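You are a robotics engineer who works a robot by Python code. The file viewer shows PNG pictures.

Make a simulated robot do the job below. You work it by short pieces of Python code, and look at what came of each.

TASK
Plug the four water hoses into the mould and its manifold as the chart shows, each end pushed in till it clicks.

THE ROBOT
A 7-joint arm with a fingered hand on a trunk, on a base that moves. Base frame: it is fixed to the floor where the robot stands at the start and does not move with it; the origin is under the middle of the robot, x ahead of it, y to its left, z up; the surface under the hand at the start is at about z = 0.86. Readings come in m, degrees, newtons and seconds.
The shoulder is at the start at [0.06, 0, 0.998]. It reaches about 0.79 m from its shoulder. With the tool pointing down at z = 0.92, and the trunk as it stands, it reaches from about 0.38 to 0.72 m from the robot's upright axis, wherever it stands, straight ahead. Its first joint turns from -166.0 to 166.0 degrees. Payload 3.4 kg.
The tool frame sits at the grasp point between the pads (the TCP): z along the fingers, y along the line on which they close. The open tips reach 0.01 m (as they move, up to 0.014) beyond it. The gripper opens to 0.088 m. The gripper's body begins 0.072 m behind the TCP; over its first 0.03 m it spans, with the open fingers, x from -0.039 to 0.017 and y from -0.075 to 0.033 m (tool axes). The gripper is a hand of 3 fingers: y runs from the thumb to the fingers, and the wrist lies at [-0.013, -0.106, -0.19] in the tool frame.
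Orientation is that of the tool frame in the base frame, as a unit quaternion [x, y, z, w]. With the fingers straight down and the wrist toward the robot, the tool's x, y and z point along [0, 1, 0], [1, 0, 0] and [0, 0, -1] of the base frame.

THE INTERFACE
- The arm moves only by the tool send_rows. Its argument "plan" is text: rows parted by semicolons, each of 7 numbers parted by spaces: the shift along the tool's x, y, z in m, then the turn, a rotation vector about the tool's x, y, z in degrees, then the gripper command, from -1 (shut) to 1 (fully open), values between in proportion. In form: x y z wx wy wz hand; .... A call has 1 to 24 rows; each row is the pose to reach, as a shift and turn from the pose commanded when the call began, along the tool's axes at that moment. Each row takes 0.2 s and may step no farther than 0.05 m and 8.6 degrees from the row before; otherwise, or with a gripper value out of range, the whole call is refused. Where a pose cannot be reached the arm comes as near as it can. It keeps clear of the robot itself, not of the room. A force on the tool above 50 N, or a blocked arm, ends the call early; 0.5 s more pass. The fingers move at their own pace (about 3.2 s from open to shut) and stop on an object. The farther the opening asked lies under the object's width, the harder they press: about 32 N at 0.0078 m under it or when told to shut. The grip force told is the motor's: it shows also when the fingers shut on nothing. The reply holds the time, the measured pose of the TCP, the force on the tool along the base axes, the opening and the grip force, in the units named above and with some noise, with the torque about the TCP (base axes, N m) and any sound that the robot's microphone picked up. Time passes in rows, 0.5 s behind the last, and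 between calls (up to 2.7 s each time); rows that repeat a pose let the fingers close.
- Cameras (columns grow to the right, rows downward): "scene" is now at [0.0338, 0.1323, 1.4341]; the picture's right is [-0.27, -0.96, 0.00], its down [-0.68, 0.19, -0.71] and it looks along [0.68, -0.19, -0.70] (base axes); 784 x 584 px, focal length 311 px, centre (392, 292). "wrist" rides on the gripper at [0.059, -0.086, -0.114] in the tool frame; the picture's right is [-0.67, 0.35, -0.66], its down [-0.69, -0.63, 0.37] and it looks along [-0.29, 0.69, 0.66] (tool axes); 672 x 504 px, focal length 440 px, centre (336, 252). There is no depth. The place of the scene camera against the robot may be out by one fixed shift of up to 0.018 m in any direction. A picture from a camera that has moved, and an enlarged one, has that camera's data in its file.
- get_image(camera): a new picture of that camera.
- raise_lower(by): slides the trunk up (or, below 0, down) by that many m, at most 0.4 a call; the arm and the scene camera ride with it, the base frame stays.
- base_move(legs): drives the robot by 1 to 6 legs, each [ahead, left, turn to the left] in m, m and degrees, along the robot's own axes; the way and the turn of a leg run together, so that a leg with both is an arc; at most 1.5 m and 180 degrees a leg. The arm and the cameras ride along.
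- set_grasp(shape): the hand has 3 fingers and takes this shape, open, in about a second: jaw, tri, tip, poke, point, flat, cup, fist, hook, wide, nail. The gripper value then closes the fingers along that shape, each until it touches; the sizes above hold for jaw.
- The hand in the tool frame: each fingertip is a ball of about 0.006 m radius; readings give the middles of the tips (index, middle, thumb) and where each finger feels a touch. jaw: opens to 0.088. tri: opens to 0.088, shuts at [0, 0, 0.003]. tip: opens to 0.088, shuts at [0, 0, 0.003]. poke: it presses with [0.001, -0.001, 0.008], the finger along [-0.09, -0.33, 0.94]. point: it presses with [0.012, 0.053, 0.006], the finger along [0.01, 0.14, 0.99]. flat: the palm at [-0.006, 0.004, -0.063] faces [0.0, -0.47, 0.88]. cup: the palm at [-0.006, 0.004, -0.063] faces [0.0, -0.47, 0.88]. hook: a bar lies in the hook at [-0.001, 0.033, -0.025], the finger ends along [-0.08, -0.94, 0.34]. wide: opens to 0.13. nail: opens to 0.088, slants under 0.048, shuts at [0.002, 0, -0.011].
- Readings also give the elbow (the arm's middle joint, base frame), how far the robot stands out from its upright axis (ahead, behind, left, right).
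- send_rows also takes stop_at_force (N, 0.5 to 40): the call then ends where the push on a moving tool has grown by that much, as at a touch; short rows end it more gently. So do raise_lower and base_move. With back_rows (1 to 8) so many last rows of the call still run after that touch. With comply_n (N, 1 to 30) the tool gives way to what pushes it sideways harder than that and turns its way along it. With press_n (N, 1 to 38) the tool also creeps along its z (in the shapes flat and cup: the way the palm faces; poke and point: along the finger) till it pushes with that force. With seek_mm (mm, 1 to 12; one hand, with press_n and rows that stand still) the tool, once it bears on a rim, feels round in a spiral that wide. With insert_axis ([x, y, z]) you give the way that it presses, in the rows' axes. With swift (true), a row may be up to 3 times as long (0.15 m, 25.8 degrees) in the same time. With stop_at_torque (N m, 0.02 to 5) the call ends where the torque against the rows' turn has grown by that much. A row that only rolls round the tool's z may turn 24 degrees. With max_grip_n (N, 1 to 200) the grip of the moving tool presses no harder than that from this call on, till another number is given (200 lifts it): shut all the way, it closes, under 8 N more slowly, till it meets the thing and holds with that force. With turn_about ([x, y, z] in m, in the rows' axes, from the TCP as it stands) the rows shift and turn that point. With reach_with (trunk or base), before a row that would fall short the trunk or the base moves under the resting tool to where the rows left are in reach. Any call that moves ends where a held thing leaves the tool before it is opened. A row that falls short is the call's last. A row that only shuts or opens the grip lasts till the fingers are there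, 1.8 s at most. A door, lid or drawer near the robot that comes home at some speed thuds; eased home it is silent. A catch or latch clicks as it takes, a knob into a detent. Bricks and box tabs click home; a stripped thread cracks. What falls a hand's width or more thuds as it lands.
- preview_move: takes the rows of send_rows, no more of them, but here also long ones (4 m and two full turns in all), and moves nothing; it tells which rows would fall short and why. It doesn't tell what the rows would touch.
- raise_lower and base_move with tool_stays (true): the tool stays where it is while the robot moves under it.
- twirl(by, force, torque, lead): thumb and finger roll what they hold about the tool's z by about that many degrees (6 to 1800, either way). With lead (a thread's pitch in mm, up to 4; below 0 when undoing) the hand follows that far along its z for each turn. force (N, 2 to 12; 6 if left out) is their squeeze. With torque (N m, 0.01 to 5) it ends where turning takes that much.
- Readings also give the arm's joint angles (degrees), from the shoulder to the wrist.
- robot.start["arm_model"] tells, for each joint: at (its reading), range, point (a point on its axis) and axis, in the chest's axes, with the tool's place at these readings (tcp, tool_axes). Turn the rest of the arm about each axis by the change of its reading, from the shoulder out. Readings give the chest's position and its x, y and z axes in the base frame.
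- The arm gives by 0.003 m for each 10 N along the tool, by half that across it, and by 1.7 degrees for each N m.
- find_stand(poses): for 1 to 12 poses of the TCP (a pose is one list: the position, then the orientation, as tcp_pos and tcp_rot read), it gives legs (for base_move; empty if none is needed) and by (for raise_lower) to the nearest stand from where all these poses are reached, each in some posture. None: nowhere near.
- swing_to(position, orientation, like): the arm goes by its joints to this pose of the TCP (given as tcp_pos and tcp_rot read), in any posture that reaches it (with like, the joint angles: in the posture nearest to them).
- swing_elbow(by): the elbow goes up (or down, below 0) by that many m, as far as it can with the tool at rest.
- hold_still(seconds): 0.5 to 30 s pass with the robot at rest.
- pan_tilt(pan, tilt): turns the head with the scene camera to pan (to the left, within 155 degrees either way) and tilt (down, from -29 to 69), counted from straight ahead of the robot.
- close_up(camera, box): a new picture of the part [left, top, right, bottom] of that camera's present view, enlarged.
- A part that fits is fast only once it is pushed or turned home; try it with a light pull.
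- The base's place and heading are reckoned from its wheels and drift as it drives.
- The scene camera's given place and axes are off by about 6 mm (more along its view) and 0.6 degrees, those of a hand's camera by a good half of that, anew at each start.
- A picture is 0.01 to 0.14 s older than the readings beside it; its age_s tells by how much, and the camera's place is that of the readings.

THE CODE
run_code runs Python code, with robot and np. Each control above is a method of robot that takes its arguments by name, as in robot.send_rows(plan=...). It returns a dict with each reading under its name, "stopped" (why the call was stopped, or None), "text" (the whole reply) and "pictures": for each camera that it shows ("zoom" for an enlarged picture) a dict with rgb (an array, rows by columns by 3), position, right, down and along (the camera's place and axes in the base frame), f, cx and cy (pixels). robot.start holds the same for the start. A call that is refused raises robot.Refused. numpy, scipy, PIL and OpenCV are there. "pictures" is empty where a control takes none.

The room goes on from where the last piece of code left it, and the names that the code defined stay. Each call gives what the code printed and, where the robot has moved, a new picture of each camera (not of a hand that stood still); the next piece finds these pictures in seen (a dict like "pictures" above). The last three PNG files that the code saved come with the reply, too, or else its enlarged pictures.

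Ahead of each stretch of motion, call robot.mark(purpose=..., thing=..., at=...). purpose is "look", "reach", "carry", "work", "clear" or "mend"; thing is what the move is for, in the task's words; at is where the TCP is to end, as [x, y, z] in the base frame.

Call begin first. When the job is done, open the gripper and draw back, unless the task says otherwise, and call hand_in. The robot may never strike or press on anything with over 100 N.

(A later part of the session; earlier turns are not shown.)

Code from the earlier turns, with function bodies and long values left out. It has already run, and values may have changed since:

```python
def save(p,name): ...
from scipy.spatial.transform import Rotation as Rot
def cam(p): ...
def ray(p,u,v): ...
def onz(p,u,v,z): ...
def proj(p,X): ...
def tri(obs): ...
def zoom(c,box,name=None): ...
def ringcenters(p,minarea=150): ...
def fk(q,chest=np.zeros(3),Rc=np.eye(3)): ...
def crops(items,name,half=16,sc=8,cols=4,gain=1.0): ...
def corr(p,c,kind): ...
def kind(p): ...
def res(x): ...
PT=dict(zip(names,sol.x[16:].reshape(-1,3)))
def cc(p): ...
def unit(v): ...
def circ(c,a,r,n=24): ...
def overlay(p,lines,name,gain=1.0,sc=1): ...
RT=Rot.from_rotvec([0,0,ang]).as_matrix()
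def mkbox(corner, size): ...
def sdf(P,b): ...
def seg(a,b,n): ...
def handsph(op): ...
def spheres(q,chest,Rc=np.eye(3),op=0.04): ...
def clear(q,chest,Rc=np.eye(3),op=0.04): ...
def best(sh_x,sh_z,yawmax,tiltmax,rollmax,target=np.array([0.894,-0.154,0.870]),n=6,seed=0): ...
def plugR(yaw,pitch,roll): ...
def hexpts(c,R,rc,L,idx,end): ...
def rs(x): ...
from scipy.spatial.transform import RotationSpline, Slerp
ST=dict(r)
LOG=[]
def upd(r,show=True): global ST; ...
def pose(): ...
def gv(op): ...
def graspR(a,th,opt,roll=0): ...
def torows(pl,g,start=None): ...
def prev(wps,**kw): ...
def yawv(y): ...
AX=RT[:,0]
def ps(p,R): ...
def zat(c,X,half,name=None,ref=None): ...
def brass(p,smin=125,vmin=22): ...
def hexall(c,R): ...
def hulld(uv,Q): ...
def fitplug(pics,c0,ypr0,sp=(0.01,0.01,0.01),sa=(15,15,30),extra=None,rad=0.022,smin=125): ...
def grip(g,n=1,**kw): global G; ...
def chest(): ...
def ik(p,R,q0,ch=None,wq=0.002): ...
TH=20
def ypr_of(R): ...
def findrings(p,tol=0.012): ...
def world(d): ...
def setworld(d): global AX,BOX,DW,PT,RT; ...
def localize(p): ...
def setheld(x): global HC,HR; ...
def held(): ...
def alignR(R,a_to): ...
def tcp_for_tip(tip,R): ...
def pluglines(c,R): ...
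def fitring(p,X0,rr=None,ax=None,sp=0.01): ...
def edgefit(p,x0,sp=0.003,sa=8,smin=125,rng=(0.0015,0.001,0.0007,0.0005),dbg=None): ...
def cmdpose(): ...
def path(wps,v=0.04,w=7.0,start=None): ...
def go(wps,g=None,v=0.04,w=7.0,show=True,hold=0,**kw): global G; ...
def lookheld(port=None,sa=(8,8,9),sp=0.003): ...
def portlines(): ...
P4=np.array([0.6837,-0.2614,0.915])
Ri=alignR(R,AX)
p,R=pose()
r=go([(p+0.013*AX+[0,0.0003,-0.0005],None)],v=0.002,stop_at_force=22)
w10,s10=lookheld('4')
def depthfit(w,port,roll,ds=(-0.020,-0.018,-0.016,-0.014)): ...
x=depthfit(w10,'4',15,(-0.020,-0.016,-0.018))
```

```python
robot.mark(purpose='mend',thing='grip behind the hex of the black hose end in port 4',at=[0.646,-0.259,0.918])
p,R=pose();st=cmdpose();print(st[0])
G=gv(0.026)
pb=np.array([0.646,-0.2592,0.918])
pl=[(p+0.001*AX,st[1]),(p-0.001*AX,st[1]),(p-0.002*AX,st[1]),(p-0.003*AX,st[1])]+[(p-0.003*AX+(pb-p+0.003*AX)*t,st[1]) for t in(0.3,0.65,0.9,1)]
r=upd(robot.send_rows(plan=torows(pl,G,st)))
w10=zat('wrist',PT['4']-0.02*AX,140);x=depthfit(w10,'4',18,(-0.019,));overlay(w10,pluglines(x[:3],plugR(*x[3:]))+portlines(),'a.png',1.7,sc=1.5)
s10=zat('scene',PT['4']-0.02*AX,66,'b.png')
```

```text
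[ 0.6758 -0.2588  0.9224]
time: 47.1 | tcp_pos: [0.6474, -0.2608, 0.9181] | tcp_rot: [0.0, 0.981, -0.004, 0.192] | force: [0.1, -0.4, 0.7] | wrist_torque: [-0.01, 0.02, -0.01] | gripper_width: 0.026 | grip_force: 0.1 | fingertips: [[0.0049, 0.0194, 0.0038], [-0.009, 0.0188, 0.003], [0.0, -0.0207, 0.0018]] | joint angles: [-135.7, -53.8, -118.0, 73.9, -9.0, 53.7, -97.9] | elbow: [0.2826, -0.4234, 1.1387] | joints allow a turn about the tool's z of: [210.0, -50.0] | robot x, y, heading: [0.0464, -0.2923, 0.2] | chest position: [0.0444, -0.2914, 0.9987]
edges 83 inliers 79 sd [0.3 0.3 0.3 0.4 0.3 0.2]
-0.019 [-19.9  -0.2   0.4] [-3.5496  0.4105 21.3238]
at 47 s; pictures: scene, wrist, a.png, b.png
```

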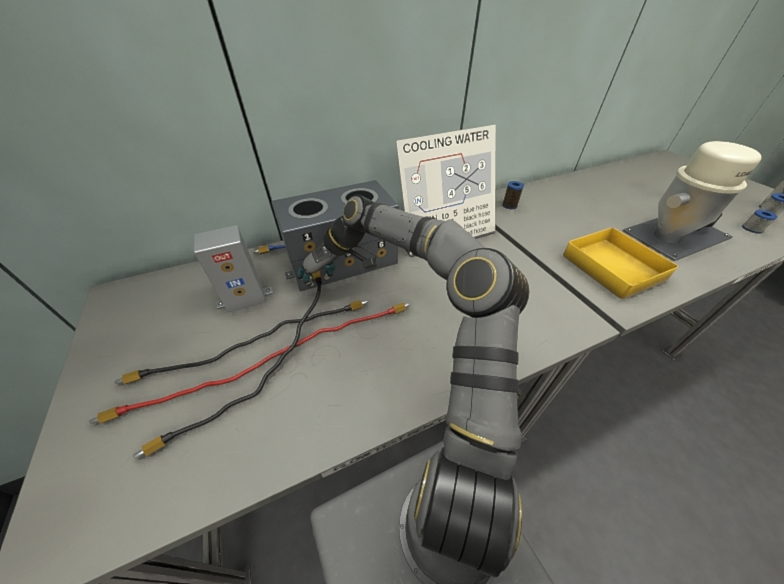

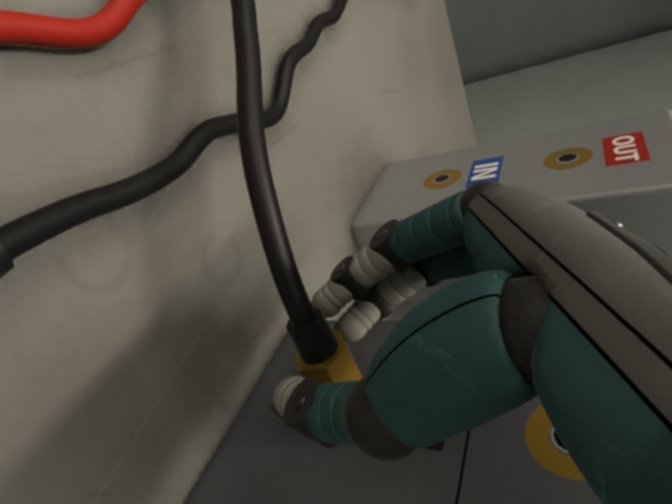

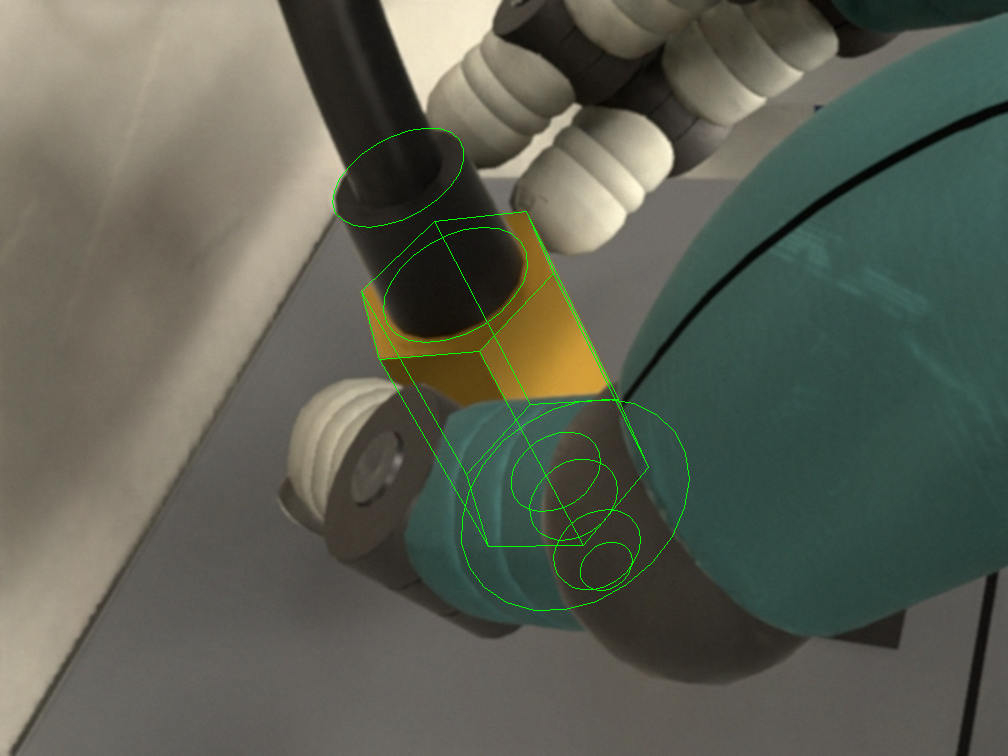

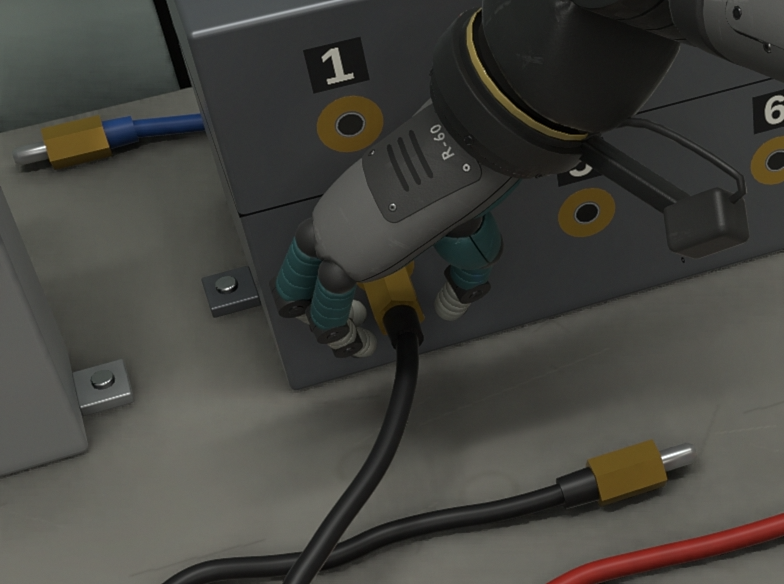

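```python
r=grip(-1,3)
w10=zat('wrist',PT['4']-0.02*AX,140);x=depthfit(w10,'4',20,(-0.019,));overlay(w10,pluglines(x[:3],plugR(*x[3:]))+portlines(),'c.png',1.7,sc=1.2)
if ST['grip_force']>15 and ST['gripper_width']>0.003:
    robot.mark(purpose='work',thing='push black hose end into port 4 till it clicks',at=[0.656,-0.2595,0.918])
    r=go([(pb+0.019*AX,None)],v=0.003,stop_at_force=33)
    w10=zat('wrist',PT['4']-0.02*AX,140);x=depthfit(w10,'4',20,(-0.019,-0.017,-0.015));overlay(w10,pluglines(x[:3],plugR(*x[3:]))+portlines(),'a.png',1.7,sc=1.2)
s10=zat('scene',PT['4']-0.02*AX,66,'b.png')
```

```text
time: 48.7 | tcp_pos: [0.6475, -0.2612, 0.9177] | tcp_rot: [-0.001, 0.982, -0.003, 0.191] | force: [-1.7, 0.8, 0.3] | mean force: [-1.11, 0.67, -0.11] | wrist_torque: [-0.02, 0.01, 0.06] | gripper_width: 0.0087 | grip_force: 31.7 | fingertips: [[0.0055, 0.0075, 0.0026], [-0.0102, 0.0117, 0.0028], [0.0021, -0.0115, 0.0009]] | touch: [[0.0046, 0.0056, 0.0023], [-0.0105, 0.0091, 0.0025], [0.0011, -0.007, 0.0015]] | joint angles: [-135.6, -53.8, -118.0, 74.0, -8.9, 53.7, -98.0] | elbow: [0.2841, -0.4246, 1.1408] | joints allow a turn about the tool's z of: [210.0, -50.0] | robot x, y, heading: [0.0465, -0.2923, 0.2] | chest position: [0.0441, -0.2912, 0.9987]
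edges 25 inliers 24 sd [1.  0.8 0.8 1.4 0.8 0.7]
-0.019 [-18.6   0.4  -0.6] [-0.329  -3.3337 23.2097]
time: 50.6 | tcp_pos: [0.6559, -0.2581, 0.9182] | tcp_rot: [-0.006, 0.983, -0.002, 0.186] | force: [-27.5, -0.1, 0.0] | wrist_torque: [-0.05, 0.08, 0.19] | gripper_width: 0.0086 | grip_force: 32.3 | fingertips: [[0.0057, 0.0086, 0.0024], [-0.0113, 0.0106, 0.004], [0.0065, -0.0095, 0.0006]] | touch: [[0.0056, 0.0072, 0.0036], [-0.0105, 0.0074, 0.0022], [0.0068, -0.0079, 0.0016]] | joint angles: [-139.4, -56.4, -119.1, 67.8, -10.2, 57.1, -97.6] | elbow: [0.2931, -0.4179, 1.1269] | joints allow a turn about the tool's z of: [80.0, -30.0] | robot x, y, heading: [0.0463, -0.2924, 0.2] | chest position: [0.0421, -0.2921, 0.9975] | heard: snap
edges 19 inliers 11 sd [1.3 0.9 1.  1.1 0.5 2.4]
-0.019 [-19.6   0.5   0.7] [-3.6162 -3.8664 22.0767]
edges 18 inliers 13 sd [1.2 0.9 0.9 1.  0.5 1.1]
-0.017 [-18.    0.4   0.1] [-1.8189 -1.7646 20.7175]
edges 19 inliers 12 sd [1.2 0.9 1.  1.  0.5 1.1]
-0.015 [-16.7   1.4  -0.9] [-1.0748 -4.1343 21.537 ]
at 51 s; pictures: scene, wrist, c.png, a.png, b.png
```

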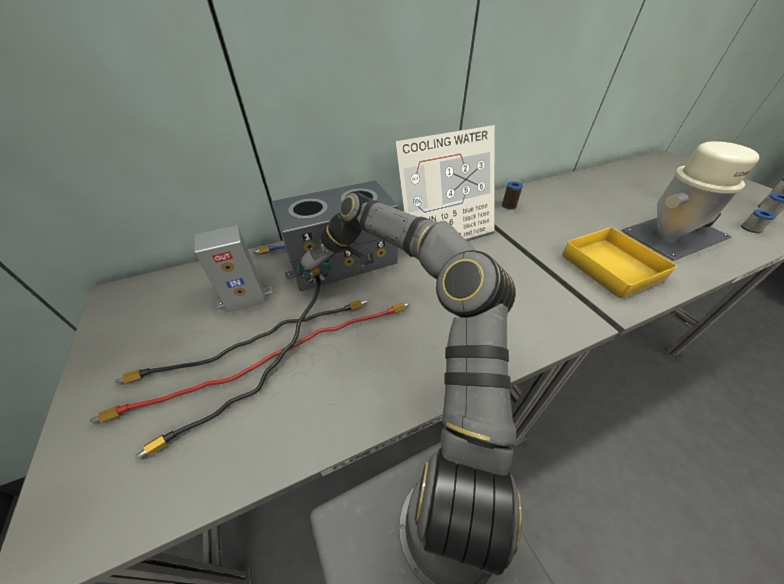

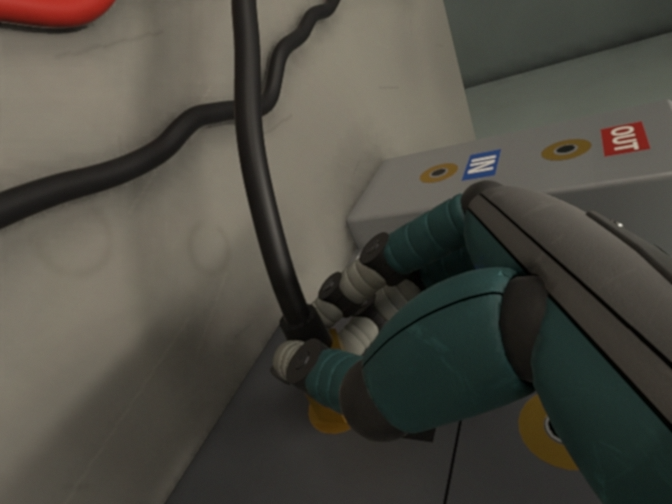

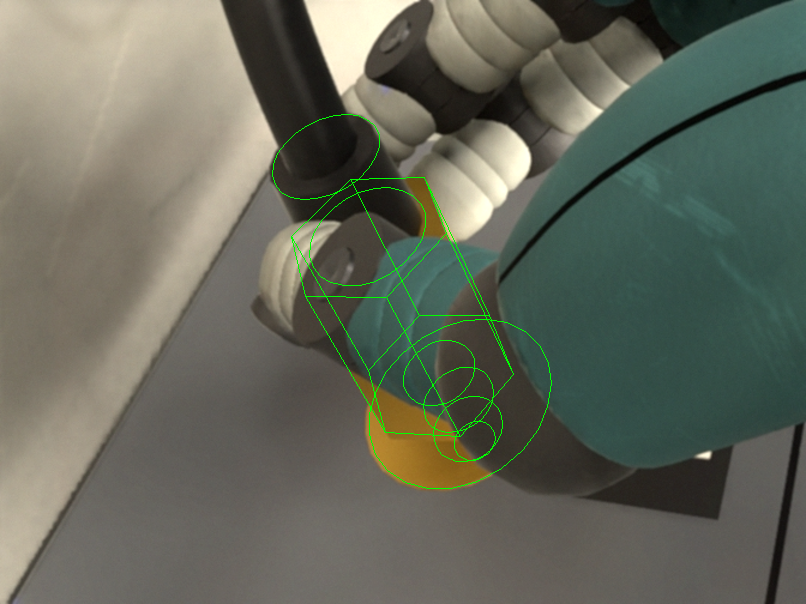

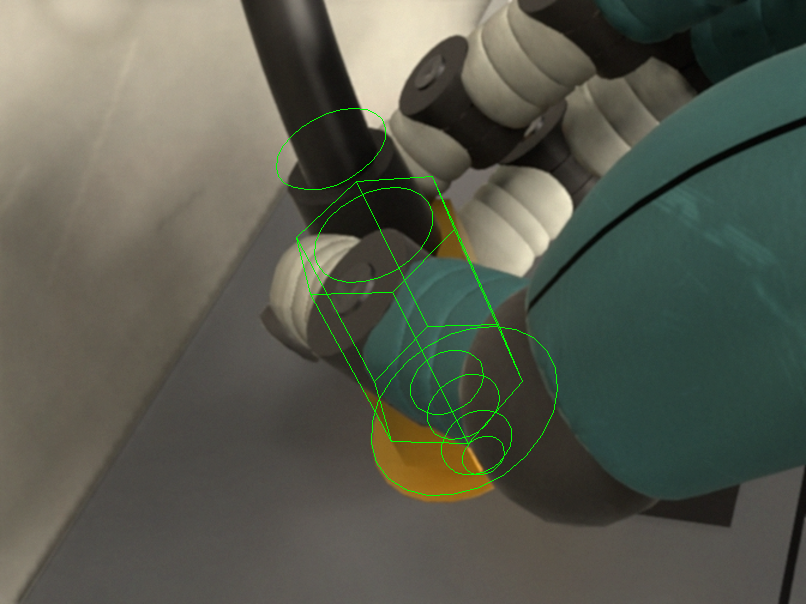

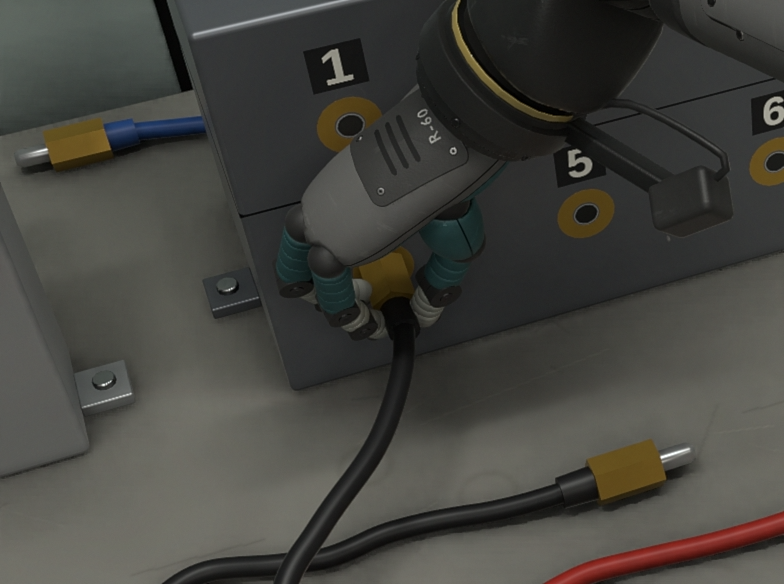

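```python
robot.mark(purpose='work',thing='light pull on the black hose end in port 4',at=(pb+0.003*AX).tolist())
r=go([(pb+0.003*AX,None)],v=0.005)
w10=zat('wrist',PT['4']-0.02*AX,140);overlay(w10,pluglines(PT['4']-0.014*AX,plugR(-1.4,0,22))+portlines(),'a.png',1.7,sc=1.2)
s10=zat('scene',[0.55,-0.36,0.87],66,'b.png')
xb=fitplug([s10],np.array([0.567,-0.324,0.8691]),[-95,0,0],sp=(.02,.02,.0005),sa=(20,1,5),rad=0.03);print(xb)
xr=fitplug([s10],np.array([0.516,-0.415,0.8691]),[-90,0,0],sp=(.02,.02,.0005),sa=(20,1,5),rad=0.03);print(xr)
```

```text
time: 51.7 | tcp_pos: [0.6525, -0.2607, 0.9166] | tcp_rot: [0.0, 0.981, -0.002, 0.192] | force: [6.2, 1.9, -0.2] | wrist_torque: [0.01, -0.03, 0.06] | gripper_width: 0.0087 | grip_force: 31.7 | fingertips: [[0.0051, 0.0084, 0.0032], [-0.0115, 0.0121, 0.0031], [0.0038, -0.0097, 0.0009]] | touch: [[0.0043, 0.0054, 0.0021], [-0.0111, 0.009, 0.0023], [0.003, -0.0072, 0.0012]] | joint angles: [-136.3, -54.7, -117.8, 72.5, -9.8, 54.2, -97.7] | elbow: [0.2849, -0.4246, 1.1351] | joints allow a turn about the tool's z of: [200.0, -50.0] | robot x, y, heading: [0.0469, -0.2923, 0.2] | chest position: [0.0455, -0.2939, 0.9974]
[  0.568   -0.3241   0.8691 -91.2438  -0.2713   3.0219]
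[  0.515   -0.4136   0.8691 -89.091   -0.2133   2.9329]
at 52 s; pictures: scene, wrist, a.png, b.png
```

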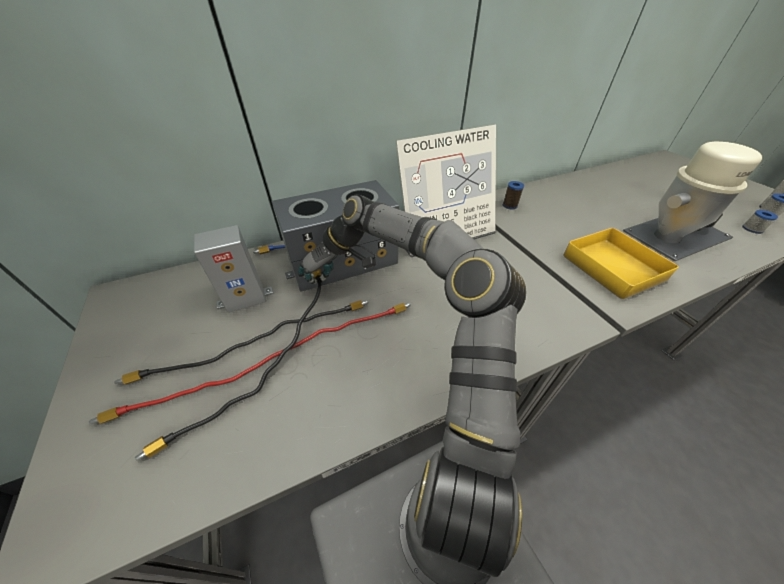

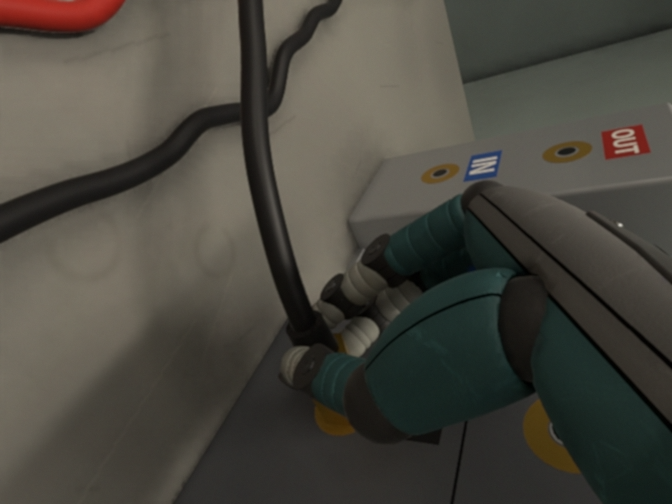

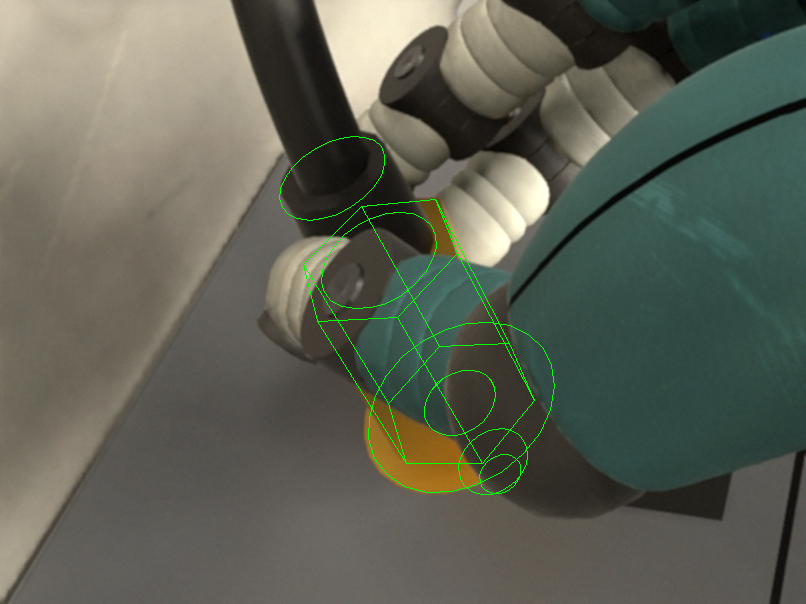

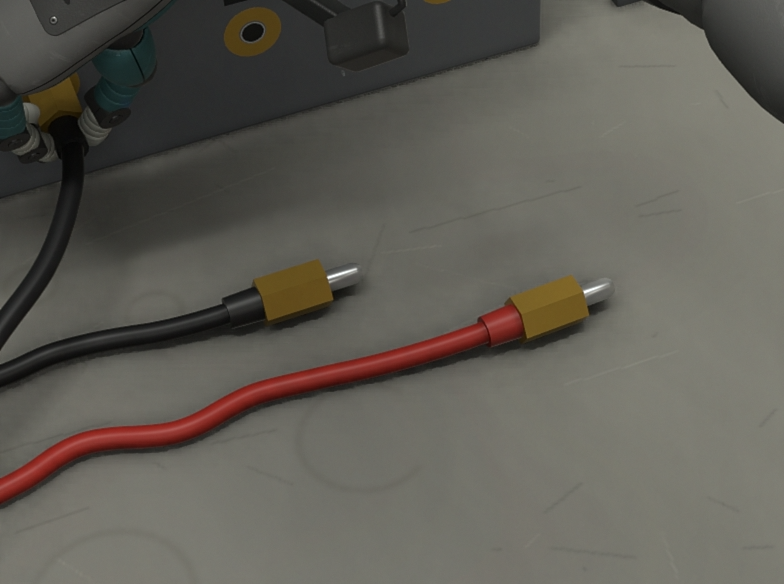

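```python
OPN=0.036
def release(thing,fwd=0.003):
    global G
    st=cmdpose();G=gv(OPN)
    robot.mark(purpose='clear',thing=thing,at=(st[0]+[-0.012,0,0.03]).tolist())
    return upd(robot.send_rows(plan=torows([(st[0]+fwd*AX,st[1])]*2,G,st)),False)
def lookplug(c,yaw,roll=0,sz=0.001):
    w=zat('wrist',c,100)
    x=fitplug([w],c,[yaw,0,roll],sp=(.01,.01,sz),sa=(10,3,12));x=edgefit(w,x,sp=(.003,.003,sz),sa=3);print('plug on table',x)
    overlay(w,pluglines(x[:3],plugR(*x[3:])),'a.png',1.4);return x
release('black hose end in port 4')
cP=xb[:3].copy();aP=yawv(xb[3]);Rg=graspR(aP,TH,'A');p,R=pose()
robot.mark(purpose='reach',thing='second black hose, end for port 6',at=(cP-0.012*aP).tolist())
r=go([(p+[-0.014,-0.002,0.028],R),(cP-0.012*aP+[0,0,0.04],Rg)])
x=lookplug(cP,xb[3])
```

```text
time: 56.5 | tcp_pos: [0.5697, -0.3111, 0.9102] | tcp_rot: [0.704, 0.689, -0.125, 0.121] | force: [0.0, -0.1, 0.2] | wrist_torque: [0.03, 0.01, -0.01] | gripper_width: 0.0366 | grip_force: 0.1 | fingertips: [[0.0049, 0.0233, 0.004], [-0.0091, 0.0242, 0.0041], [0.0001, -0.0252, 0.0022]] | joint angles: [-151.0, -15.2, -142.0, 113.2, -63.4, 32.6, 48.5] | elbow: [0.201, -0.3204, 1.2412] | joints allow a turn about the tool's z of: [90.0, -140.0] | robot x, y, heading: [0.0465, -0.2923, 0.2] | chest position: [0.0438, -0.2922, 0.9983]
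edges 168 inliers 167 sd [0.1 0.1 0.1 0.1 0.1 0.2]
plug on table [  0.569   -0.3226   0.8691 -91.4108   0.1526  -0.0457]
at 56 s; pictures: scene, wrist, a.png
```

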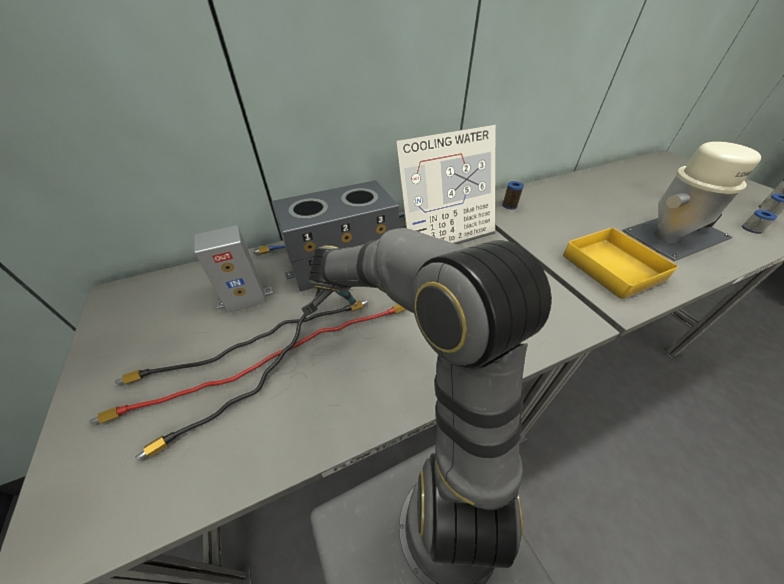

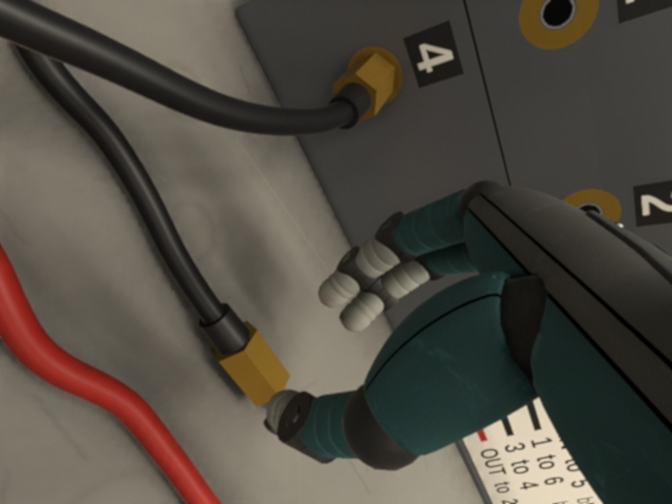

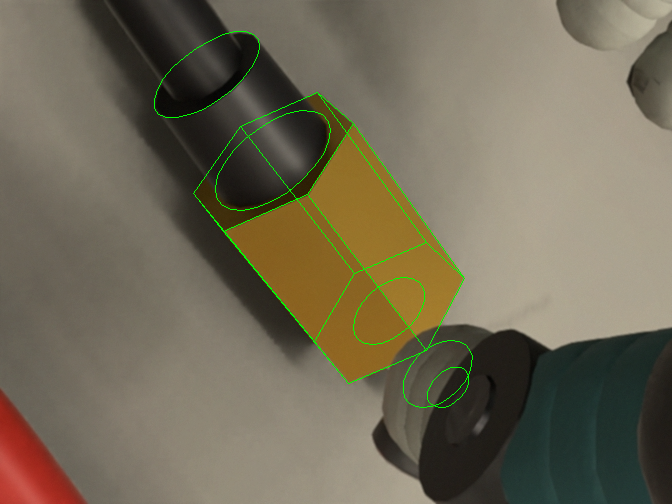

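```python
def pick(x,opt,back,th=TH,z=0.8724,lift=0.025):
    cP=x[:3].copy();aP=yawv(x[3]);Rg=graspR(aP,th,opt)
    r=go([(np.r_[(cP-back*aP)[:2],z],Rg)],v=0.012,stop_at_force=5,show=False)
    r=grip(-1,3)
    setheld(np.r_[cP+[0,0,0.001],x[3],0,x[5]+20])
    if ST['grip_force']>15:
        p,R=cmdpose();r=go([(p+[0,0,lift],None)],v=0.011)
    return r
r=pick(x,'A',0.011)
w10,s10=lookheld(sa=(10,8,20))
```

```text
time: 61.0 | tcp_pos: [0.5711, -0.3115, 0.8752] | tcp_rot: [0.703, 0.689, -0.124, 0.122] | force: [0.2, -0.6, 5.1] | mean force: [0.04, 0.17, 1.27] | wrist_torque: [-0.02, 0.04, -0.04] | gripper_width: 0.0106 | grip_force: 31.8 | fingertips: [[0.0048, 0.0107, 0.0027], [-0.0099, 0.0109, 0.004], [0.0006, -0.011, 0.0024]] | touch: [[0.0057, 0.0075, 0.0026], [-0.009, 0.009, 0.0073], [0.002, -0.0074, 0.0032]] | joint angles: [-147.8, -21.6, -137.5, 114.8, -77.5, 33.7, 60.6] | elbow: [0.2194, -0.3355, 1.2282] | joints allow a turn about the tool's z of: [100.0, -140.0] | robot x, y, heading: [0.0465, -0.2923, 0.2] | chest position: [0.0435, -0.2923, 0.9979]
time: 62.6 | tcp_pos: [0.569, -0.3118, 0.8977] | tcp_rot: [0.704, 0.688, -0.124, 0.121] | force: [-0.5, -0.3, 0.5] | wrist_torque: [0.01, 0.02, 0.03] | gripper_width: 0.0 | grip_force: 0.1 | fingertips: [[0.0058, -0.0008, -0.0005], [-0.0091, 0.0001, 0.002], [-0.0017, 0.0092, -0.0045]] | joint angles: [-140.3, -20.2, -129.2, 114.0, -73.2, 36.2, 55.2] | elbow: [0.2047, -0.3417, 1.2367] | joints allow a turn about the tool's z of: [100.0, -140.0] | robot x, y, heading: [0.0465, -0.2923, 0.2] | chest position: [0.0438, -0.2923, 0.9982] | stopped in row 3: the held thing left the tool; the commanded pose is now the measured one
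STOPPED stopped in row 3: the held thing left the tool; the commanded pose is now the measured one
edges 85 inliers 61 sd [0.5 0.6 0.8 0.3 0.4 0.5]
plug [  0.5742  -0.3207   0.8804 -88.8223   4.4071   4.9941] in tool [-0.0023  0.0055  0.0193] [-0.9625  0.0434  0.2679]
at 63 s; pictures: scene, wrist, a.png, b.png
```

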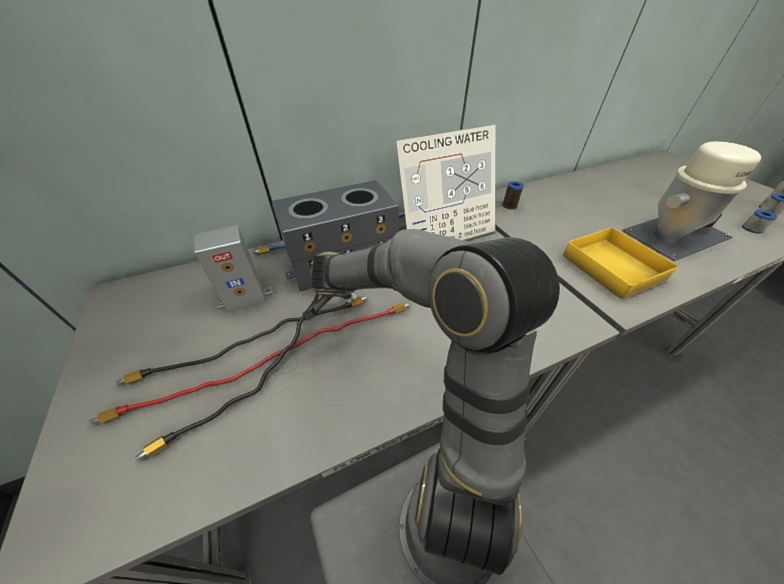

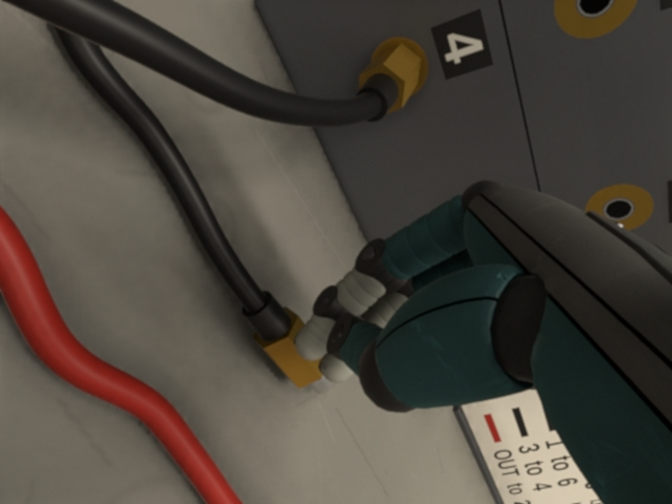

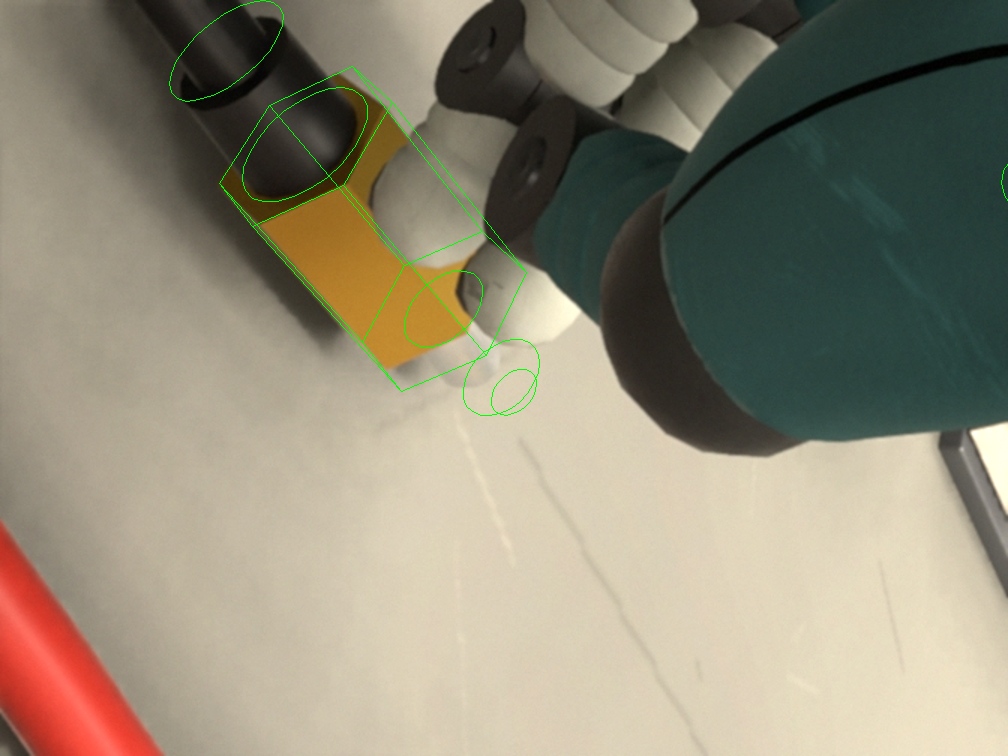

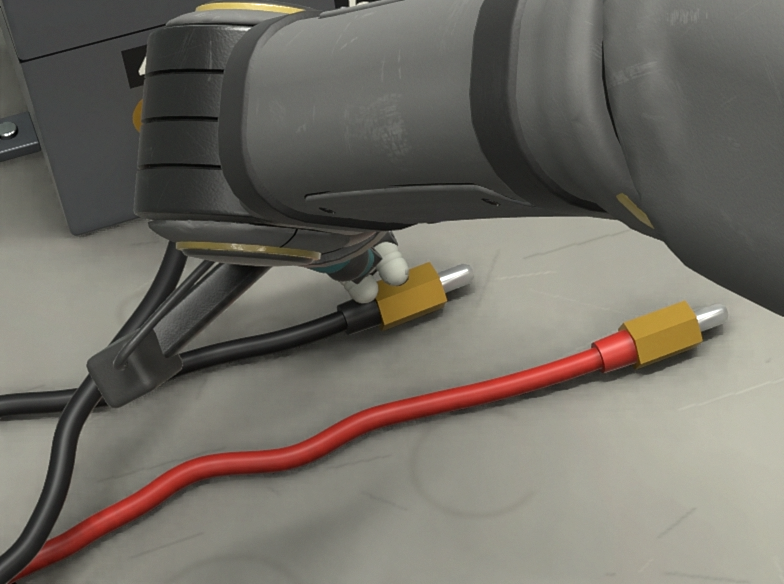

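```python
print(LOG[-3]['text'])
x=lookplug(np.array([0.57,-0.324,0.869]),-90,sz=0.005)
print(cmdpose())
```

```text
time: 58.5
tcp_pos: [0.569, -0.3105, 0.8735]
tcp_rot: [0.703, 0.69, -0.125, 0.121]
force: [-0.3, -0.8, 0.3]
wrist_torque: [0.04, -0.01, 0.02]
gripper_width: 0.0366
grip_force: 0.1
shape: jaw
fingertips: [[0.0049, 0.0233, 0.004], [-0.0091, 0.0242, 0.0041], [0.0001, -0.0252, 0.0022]]
joint angles: [-147.9, -21.7, -137.7, 114.9, -77.8, 33.6, 60.9]
elbow: [0.2204, -0.3365, 1.2293]
joints allow a turn about the tool's z of: [100.0, -140.0]
trunk travel left (down, up): [-0.471, 0.119]
robot x, y, heading: [0.0465, -0.2923, 0.2]
stands out: [0.579, 0.252, 0.25, 0.251]
chest position: [0.0439, -0.2923, 0.9978]
chest axes: [[1.0, 0.0006, 0.0002], [-0.0006, 1.0, -0.0005], [-0.0002, 0.0005, 1.0]]
head pan, tilt: [-25.0, 45.0]
edges 128 inliers 119 sd [0.2 0.2 0.2 0.1 0.1 0.2]
plug on table [  0.5813  -0.3283   0.8703 -86.976    0.1331  -0.1231]
(array([ 0.5685, -0.3124,  0.8975]), array([[ 0.0208,  0.9997, -0.0085],
       [ 0.9397, -0.0225, -0.3411],
       [-0.3412, -0.0009, -0.94  ]]))
at 63 s; pictures: scene, wrist, a.png
```

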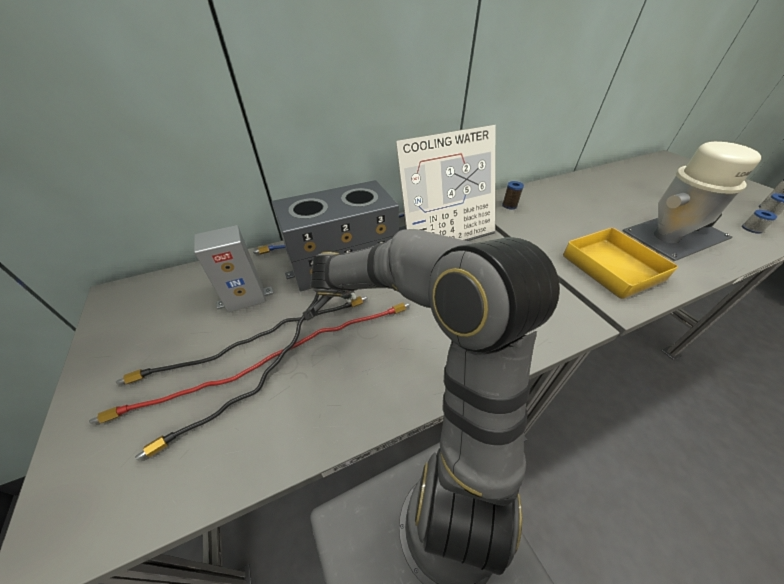

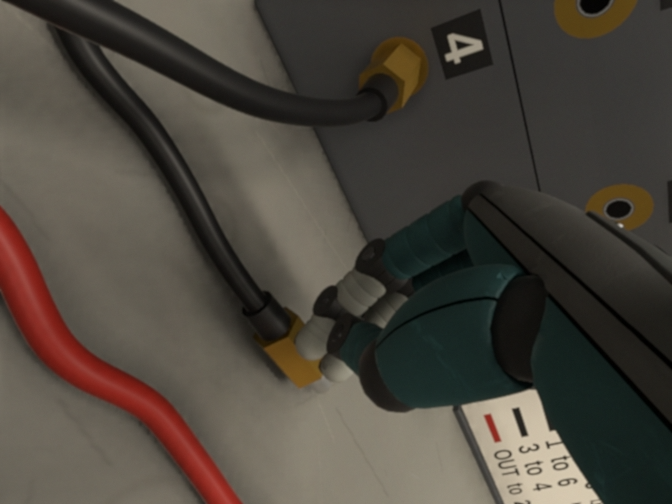

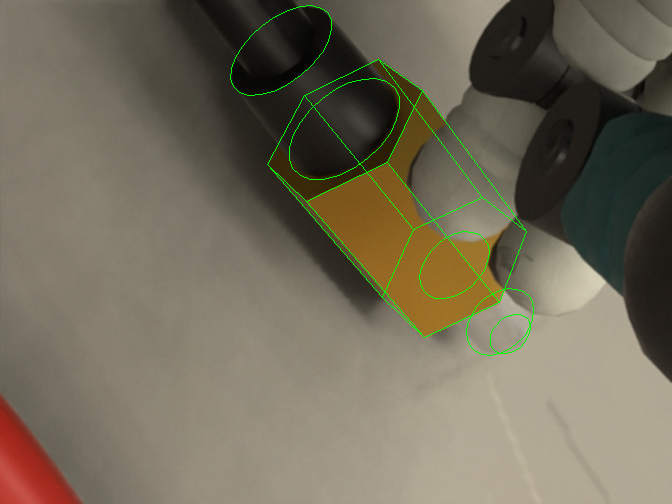

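```python
def pick(x,opt,back,th,force=16,lift=0.025,pre=None):
    cP=x[:3].copy();aP=yawv(x[3]);Rg=graspR(aP,th,opt,3 if opt=='A' else -3);pg=cP-back*aP+0.001*Rg[:,1]
    if pre: go([(np.r_[pg[:2],pre],Rg)],g=gv(0.032),v=0.005,show=False)
    r=go([(np.r_[pg[:2],0.882],Rg),(np.r_[pg[:2],0.8685],Rg)],g=gv(0.032),v=0.006,stop_at_force=6)
    r=grip(-1,3,max_grip_n=force)
    setheld(np.r_[cP[:2],0.871,x[3],0,x[5]+15])
    if ST['grip_force']>force*0.6 and ST['gripper_width']>0.005:
        p,R=cmdpose();r=go([(p+[0,0,lift],None)],v=0.009)
    return r
robot.mark(purpose='mend',thing='second black hose end that slipped',at=x[:3].tolist())
r=pick(x,'A',0.009,15,pre=0.893)
w10,s10=lookheld(sa=(10,8,20))
```

```text
time: 66.0 | tcp_pos: [0.5833, -0.3194, 0.8715] | tcp_rot: [0.684, 0.717, -0.074, 0.111] | force: [0.2, -1.2, 2.3] | wrist_torque: [-0.01, 0.04, 0.0] | gripper_width: 0.0318 | grip_force: 0.0 | fingertips: [[0.0053, 0.0217, 0.0029], [-0.0098, 0.0217, 0.0031], [-0.0012, -0.0234, 0.0016]] | touch: [-, -, [0.0017, -0.0261, 0.0099]] | joint angles: [-129.9, -28.6, -121.8, 115.4, -87.4, 30.7, 61.3] | elbow: [0.2189, -0.3843, 1.2168] | joints allow a turn about the tool's z of: [120.0, -150.0] | robot x, y, heading: [0.0465, -0.2923, 0.2] | chest position: [0.0443, -0.2926, 0.9972] | stopped in row 5: the force on the tool changed by as much as was asked; the commanded pose now lies on the row's line, as far along as the tool got
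STOPPED stopped in row 5: the force on the tool changed by as much as was asked; the commanded pose now lies on the row's line, as far along as the tool got
time: 67.5 | tcp_pos: [0.5809, -0.3192, 0.8719] | tcp_rot: [0.684, 0.717, -0.074, 0.113] | force: [-0.3, -0.1, -0.1] | mean force: [0.02, -0.04, 1.01] | wrist_torque: [-0.02, -0.01, 0.01] | gripper_width: 0.0156 | grip_force: 11.3 | fingertips: [[0.0045, 0.0106, 0.0026], [-0.0094, 0.0121, 0.003], [0.0016, -0.015, 0.0022]] | touch: [[0.0049, 0.0089, -0.0007], [-0.008, 0.0077, 0.0032], [0.0003, -0.0101, 0.0014]] | joint angles: [-129.8, -28.4, -121.8, 115.7, -87.7, 30.5, 61.7] | elbow: [0.2164, -0.3807, 1.2175] | joints allow a turn about the tool's z of: [120.0, -150.0] | robot x, y, heading: [0.0465, -0.2923, 0.2] | chest position: [0.0445, -0.2926, 0.9973]
time: 68.9 | tcp_pos: [0.5824, -0.3198, 0.8948] | tcp_rot: [0.684, 0.717, -0.074, 0.112] | force: [0.4, -0.3, -0.3] | wrist_torque: [-0.01, 0.04, -0.02] | gripper_width: 0.0158 | grip_force: 11.2 | fingertips: [[0.0045, 0.0106, 0.0026], [-0.0094, 0.0121, 0.003], [0.0016, -0.015, 0.0022]] | touch: [[0.0056, 0.008, -0.0013], [-0.0084, 0.0078, 0.0045], [-0.0004, -0.0108, 0.0004]] | joint angles: [-126.1, -26.1, -117.4, 114.5, -79.9, 31.4, 54.4] | elbow: [0.2054, -0.3783, 1.2233] | joints allow a turn about the tool's z of: [120.0, -140.0] | robot x, y, heading: [0.0465, -0.2923, 0.2] | chest position: [0.0444, -0.2925, 0.9973]
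edges 90 inliers 88 sd [0.3 0.2 0.2 0.3 0.2 0.3]
plug [  0.5787  -0.3275   0.8954 -91.2996  -9.9589  -9.0856] in tool [-0.0075 -0.004   0.0012] [-0.9034 -0.0829  0.4207]
at 69 s; pictures: scene, wrist, a.png, b.png
```

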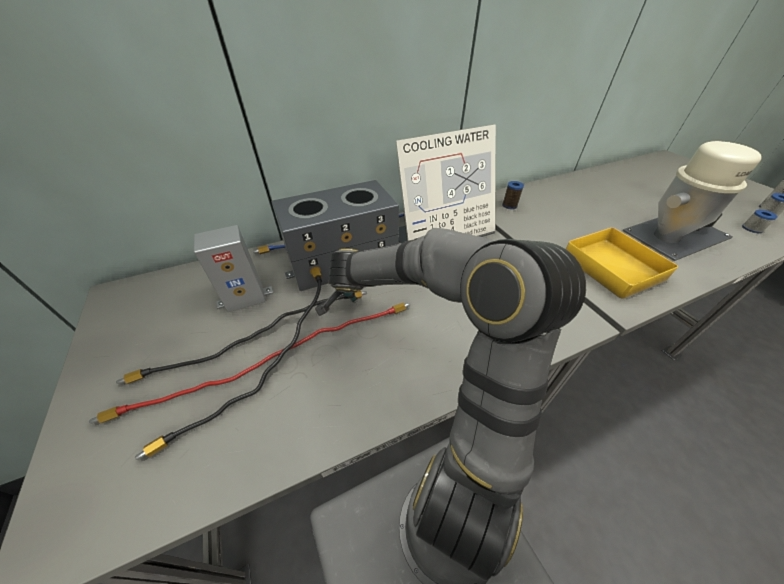

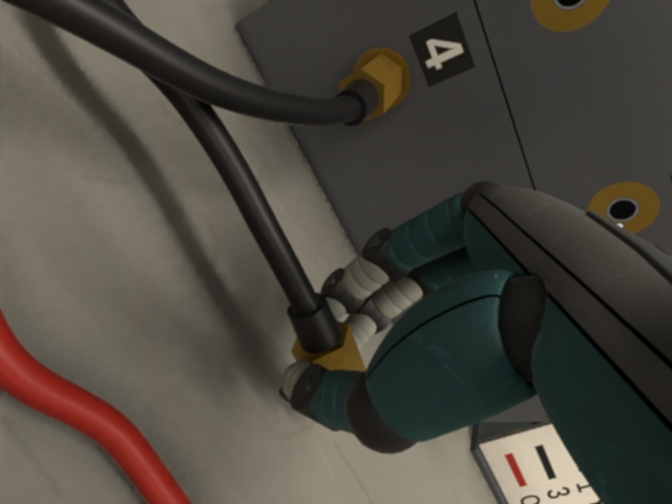

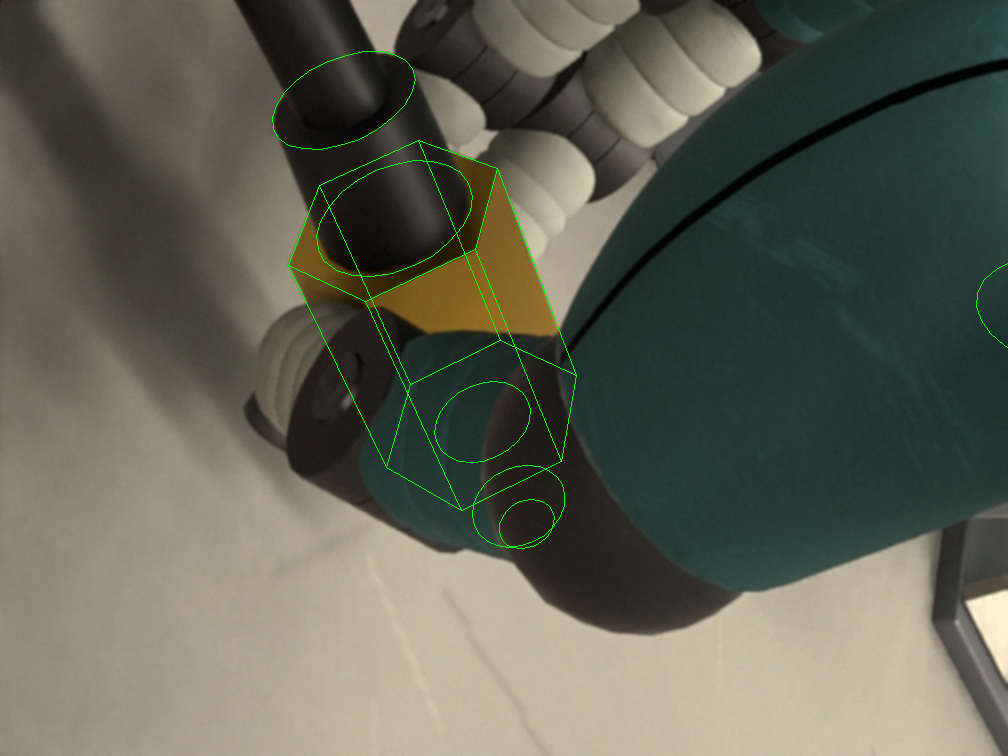

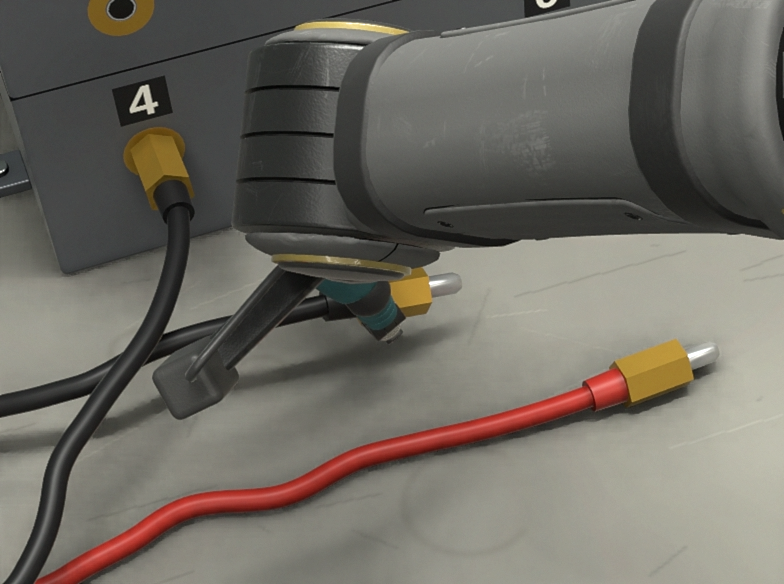

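```python
def insR(opt,roll=0):
    th=np.degrees(np.arcsin(HR[2,0]));return alignR(graspR(AX,th,opt,roll),AX)
def mid(Ra,Rb,t): return Slerp([0,1],Rot.from_matrix([Ra,Rb]))(t).as_matrix()
p,R=pose();Ri=insR('A');pi_=tcp_for_tip(PT['6']-0.012*AX,Ri)
robot.mark(purpose='carry',thing='second black hose end to port 6',at=pi_.tolist())
wp=[([0.585,-0.41,0.91],mid(R,Ri,0.5)),(pi_-0.018*AX,mid(R,Ri,0.95)),(pi_,Ri)]
prev(wp+[(pi_+0.04*AX,Ri)])
r=go(wp,v=0.03)
w10,s10=lookheld('6');print(fitring(w10,PT['6'],0.0132),PT['6'])
```

```text
16 rows: every row is in reach
fingertips at the last pose, as now bent (base frame): [[0.666, -0.427, 0.909], [0.678, -0.425, 0.915], [0.67, -0.451, 0.911]]
time: 72.4 | tcp_pos: [0.6326, -0.4376, 0.9129] | tcp_rot: [-0.028, 0.976, 0.007, 0.216] | force: [0.8, 0.0, -0.3] | wrist_torque: [-0.02, 0.0, -0.03] | gripper_width: 0.0144 | grip_force: 11.4 | fingertips: [[0.0045, 0.0106, 0.0026], [-0.0094, 0.0121, 0.003], [0.0001, -0.0134, 0.0013]] | touch: [[0.0042, 0.0073, -0.0011], [-0.0096, 0.0084, 0.0037], [-0.0006, -0.0105, 0.0015]] | joint angles: [-120.7, -73.7, -98.1, 55.8, -30.9, 77.1, -109.8] | elbow: [0.2633, -0.4926, 1.067] | joints allow a turn about the tool's z of: [120.0, -30.0] | robot x, y, heading: [0.0465, -0.2923, 0.2] | chest position: [0.0452, -0.2927, 0.9983]
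edges 86 inliers 85 sd [0.2 0.3 0.2 0.4 0.2 0.2]
plug [  0.642   -0.4397   0.9165  -3.2939  -2.5615 -10.7549] in tool [-0.0099 -0.0027  0.0006] [-0.8809 -0.1149  0.4591]
tip-port (along,left,up) mm [-8.3 -0.2  0.3]
[ 0.6809 -0.4414  0.9154  0.0132] [ 0.6801 -0.4415  0.9149]
at 72 s; pictures: scene, wrist, a.png, b.png
```

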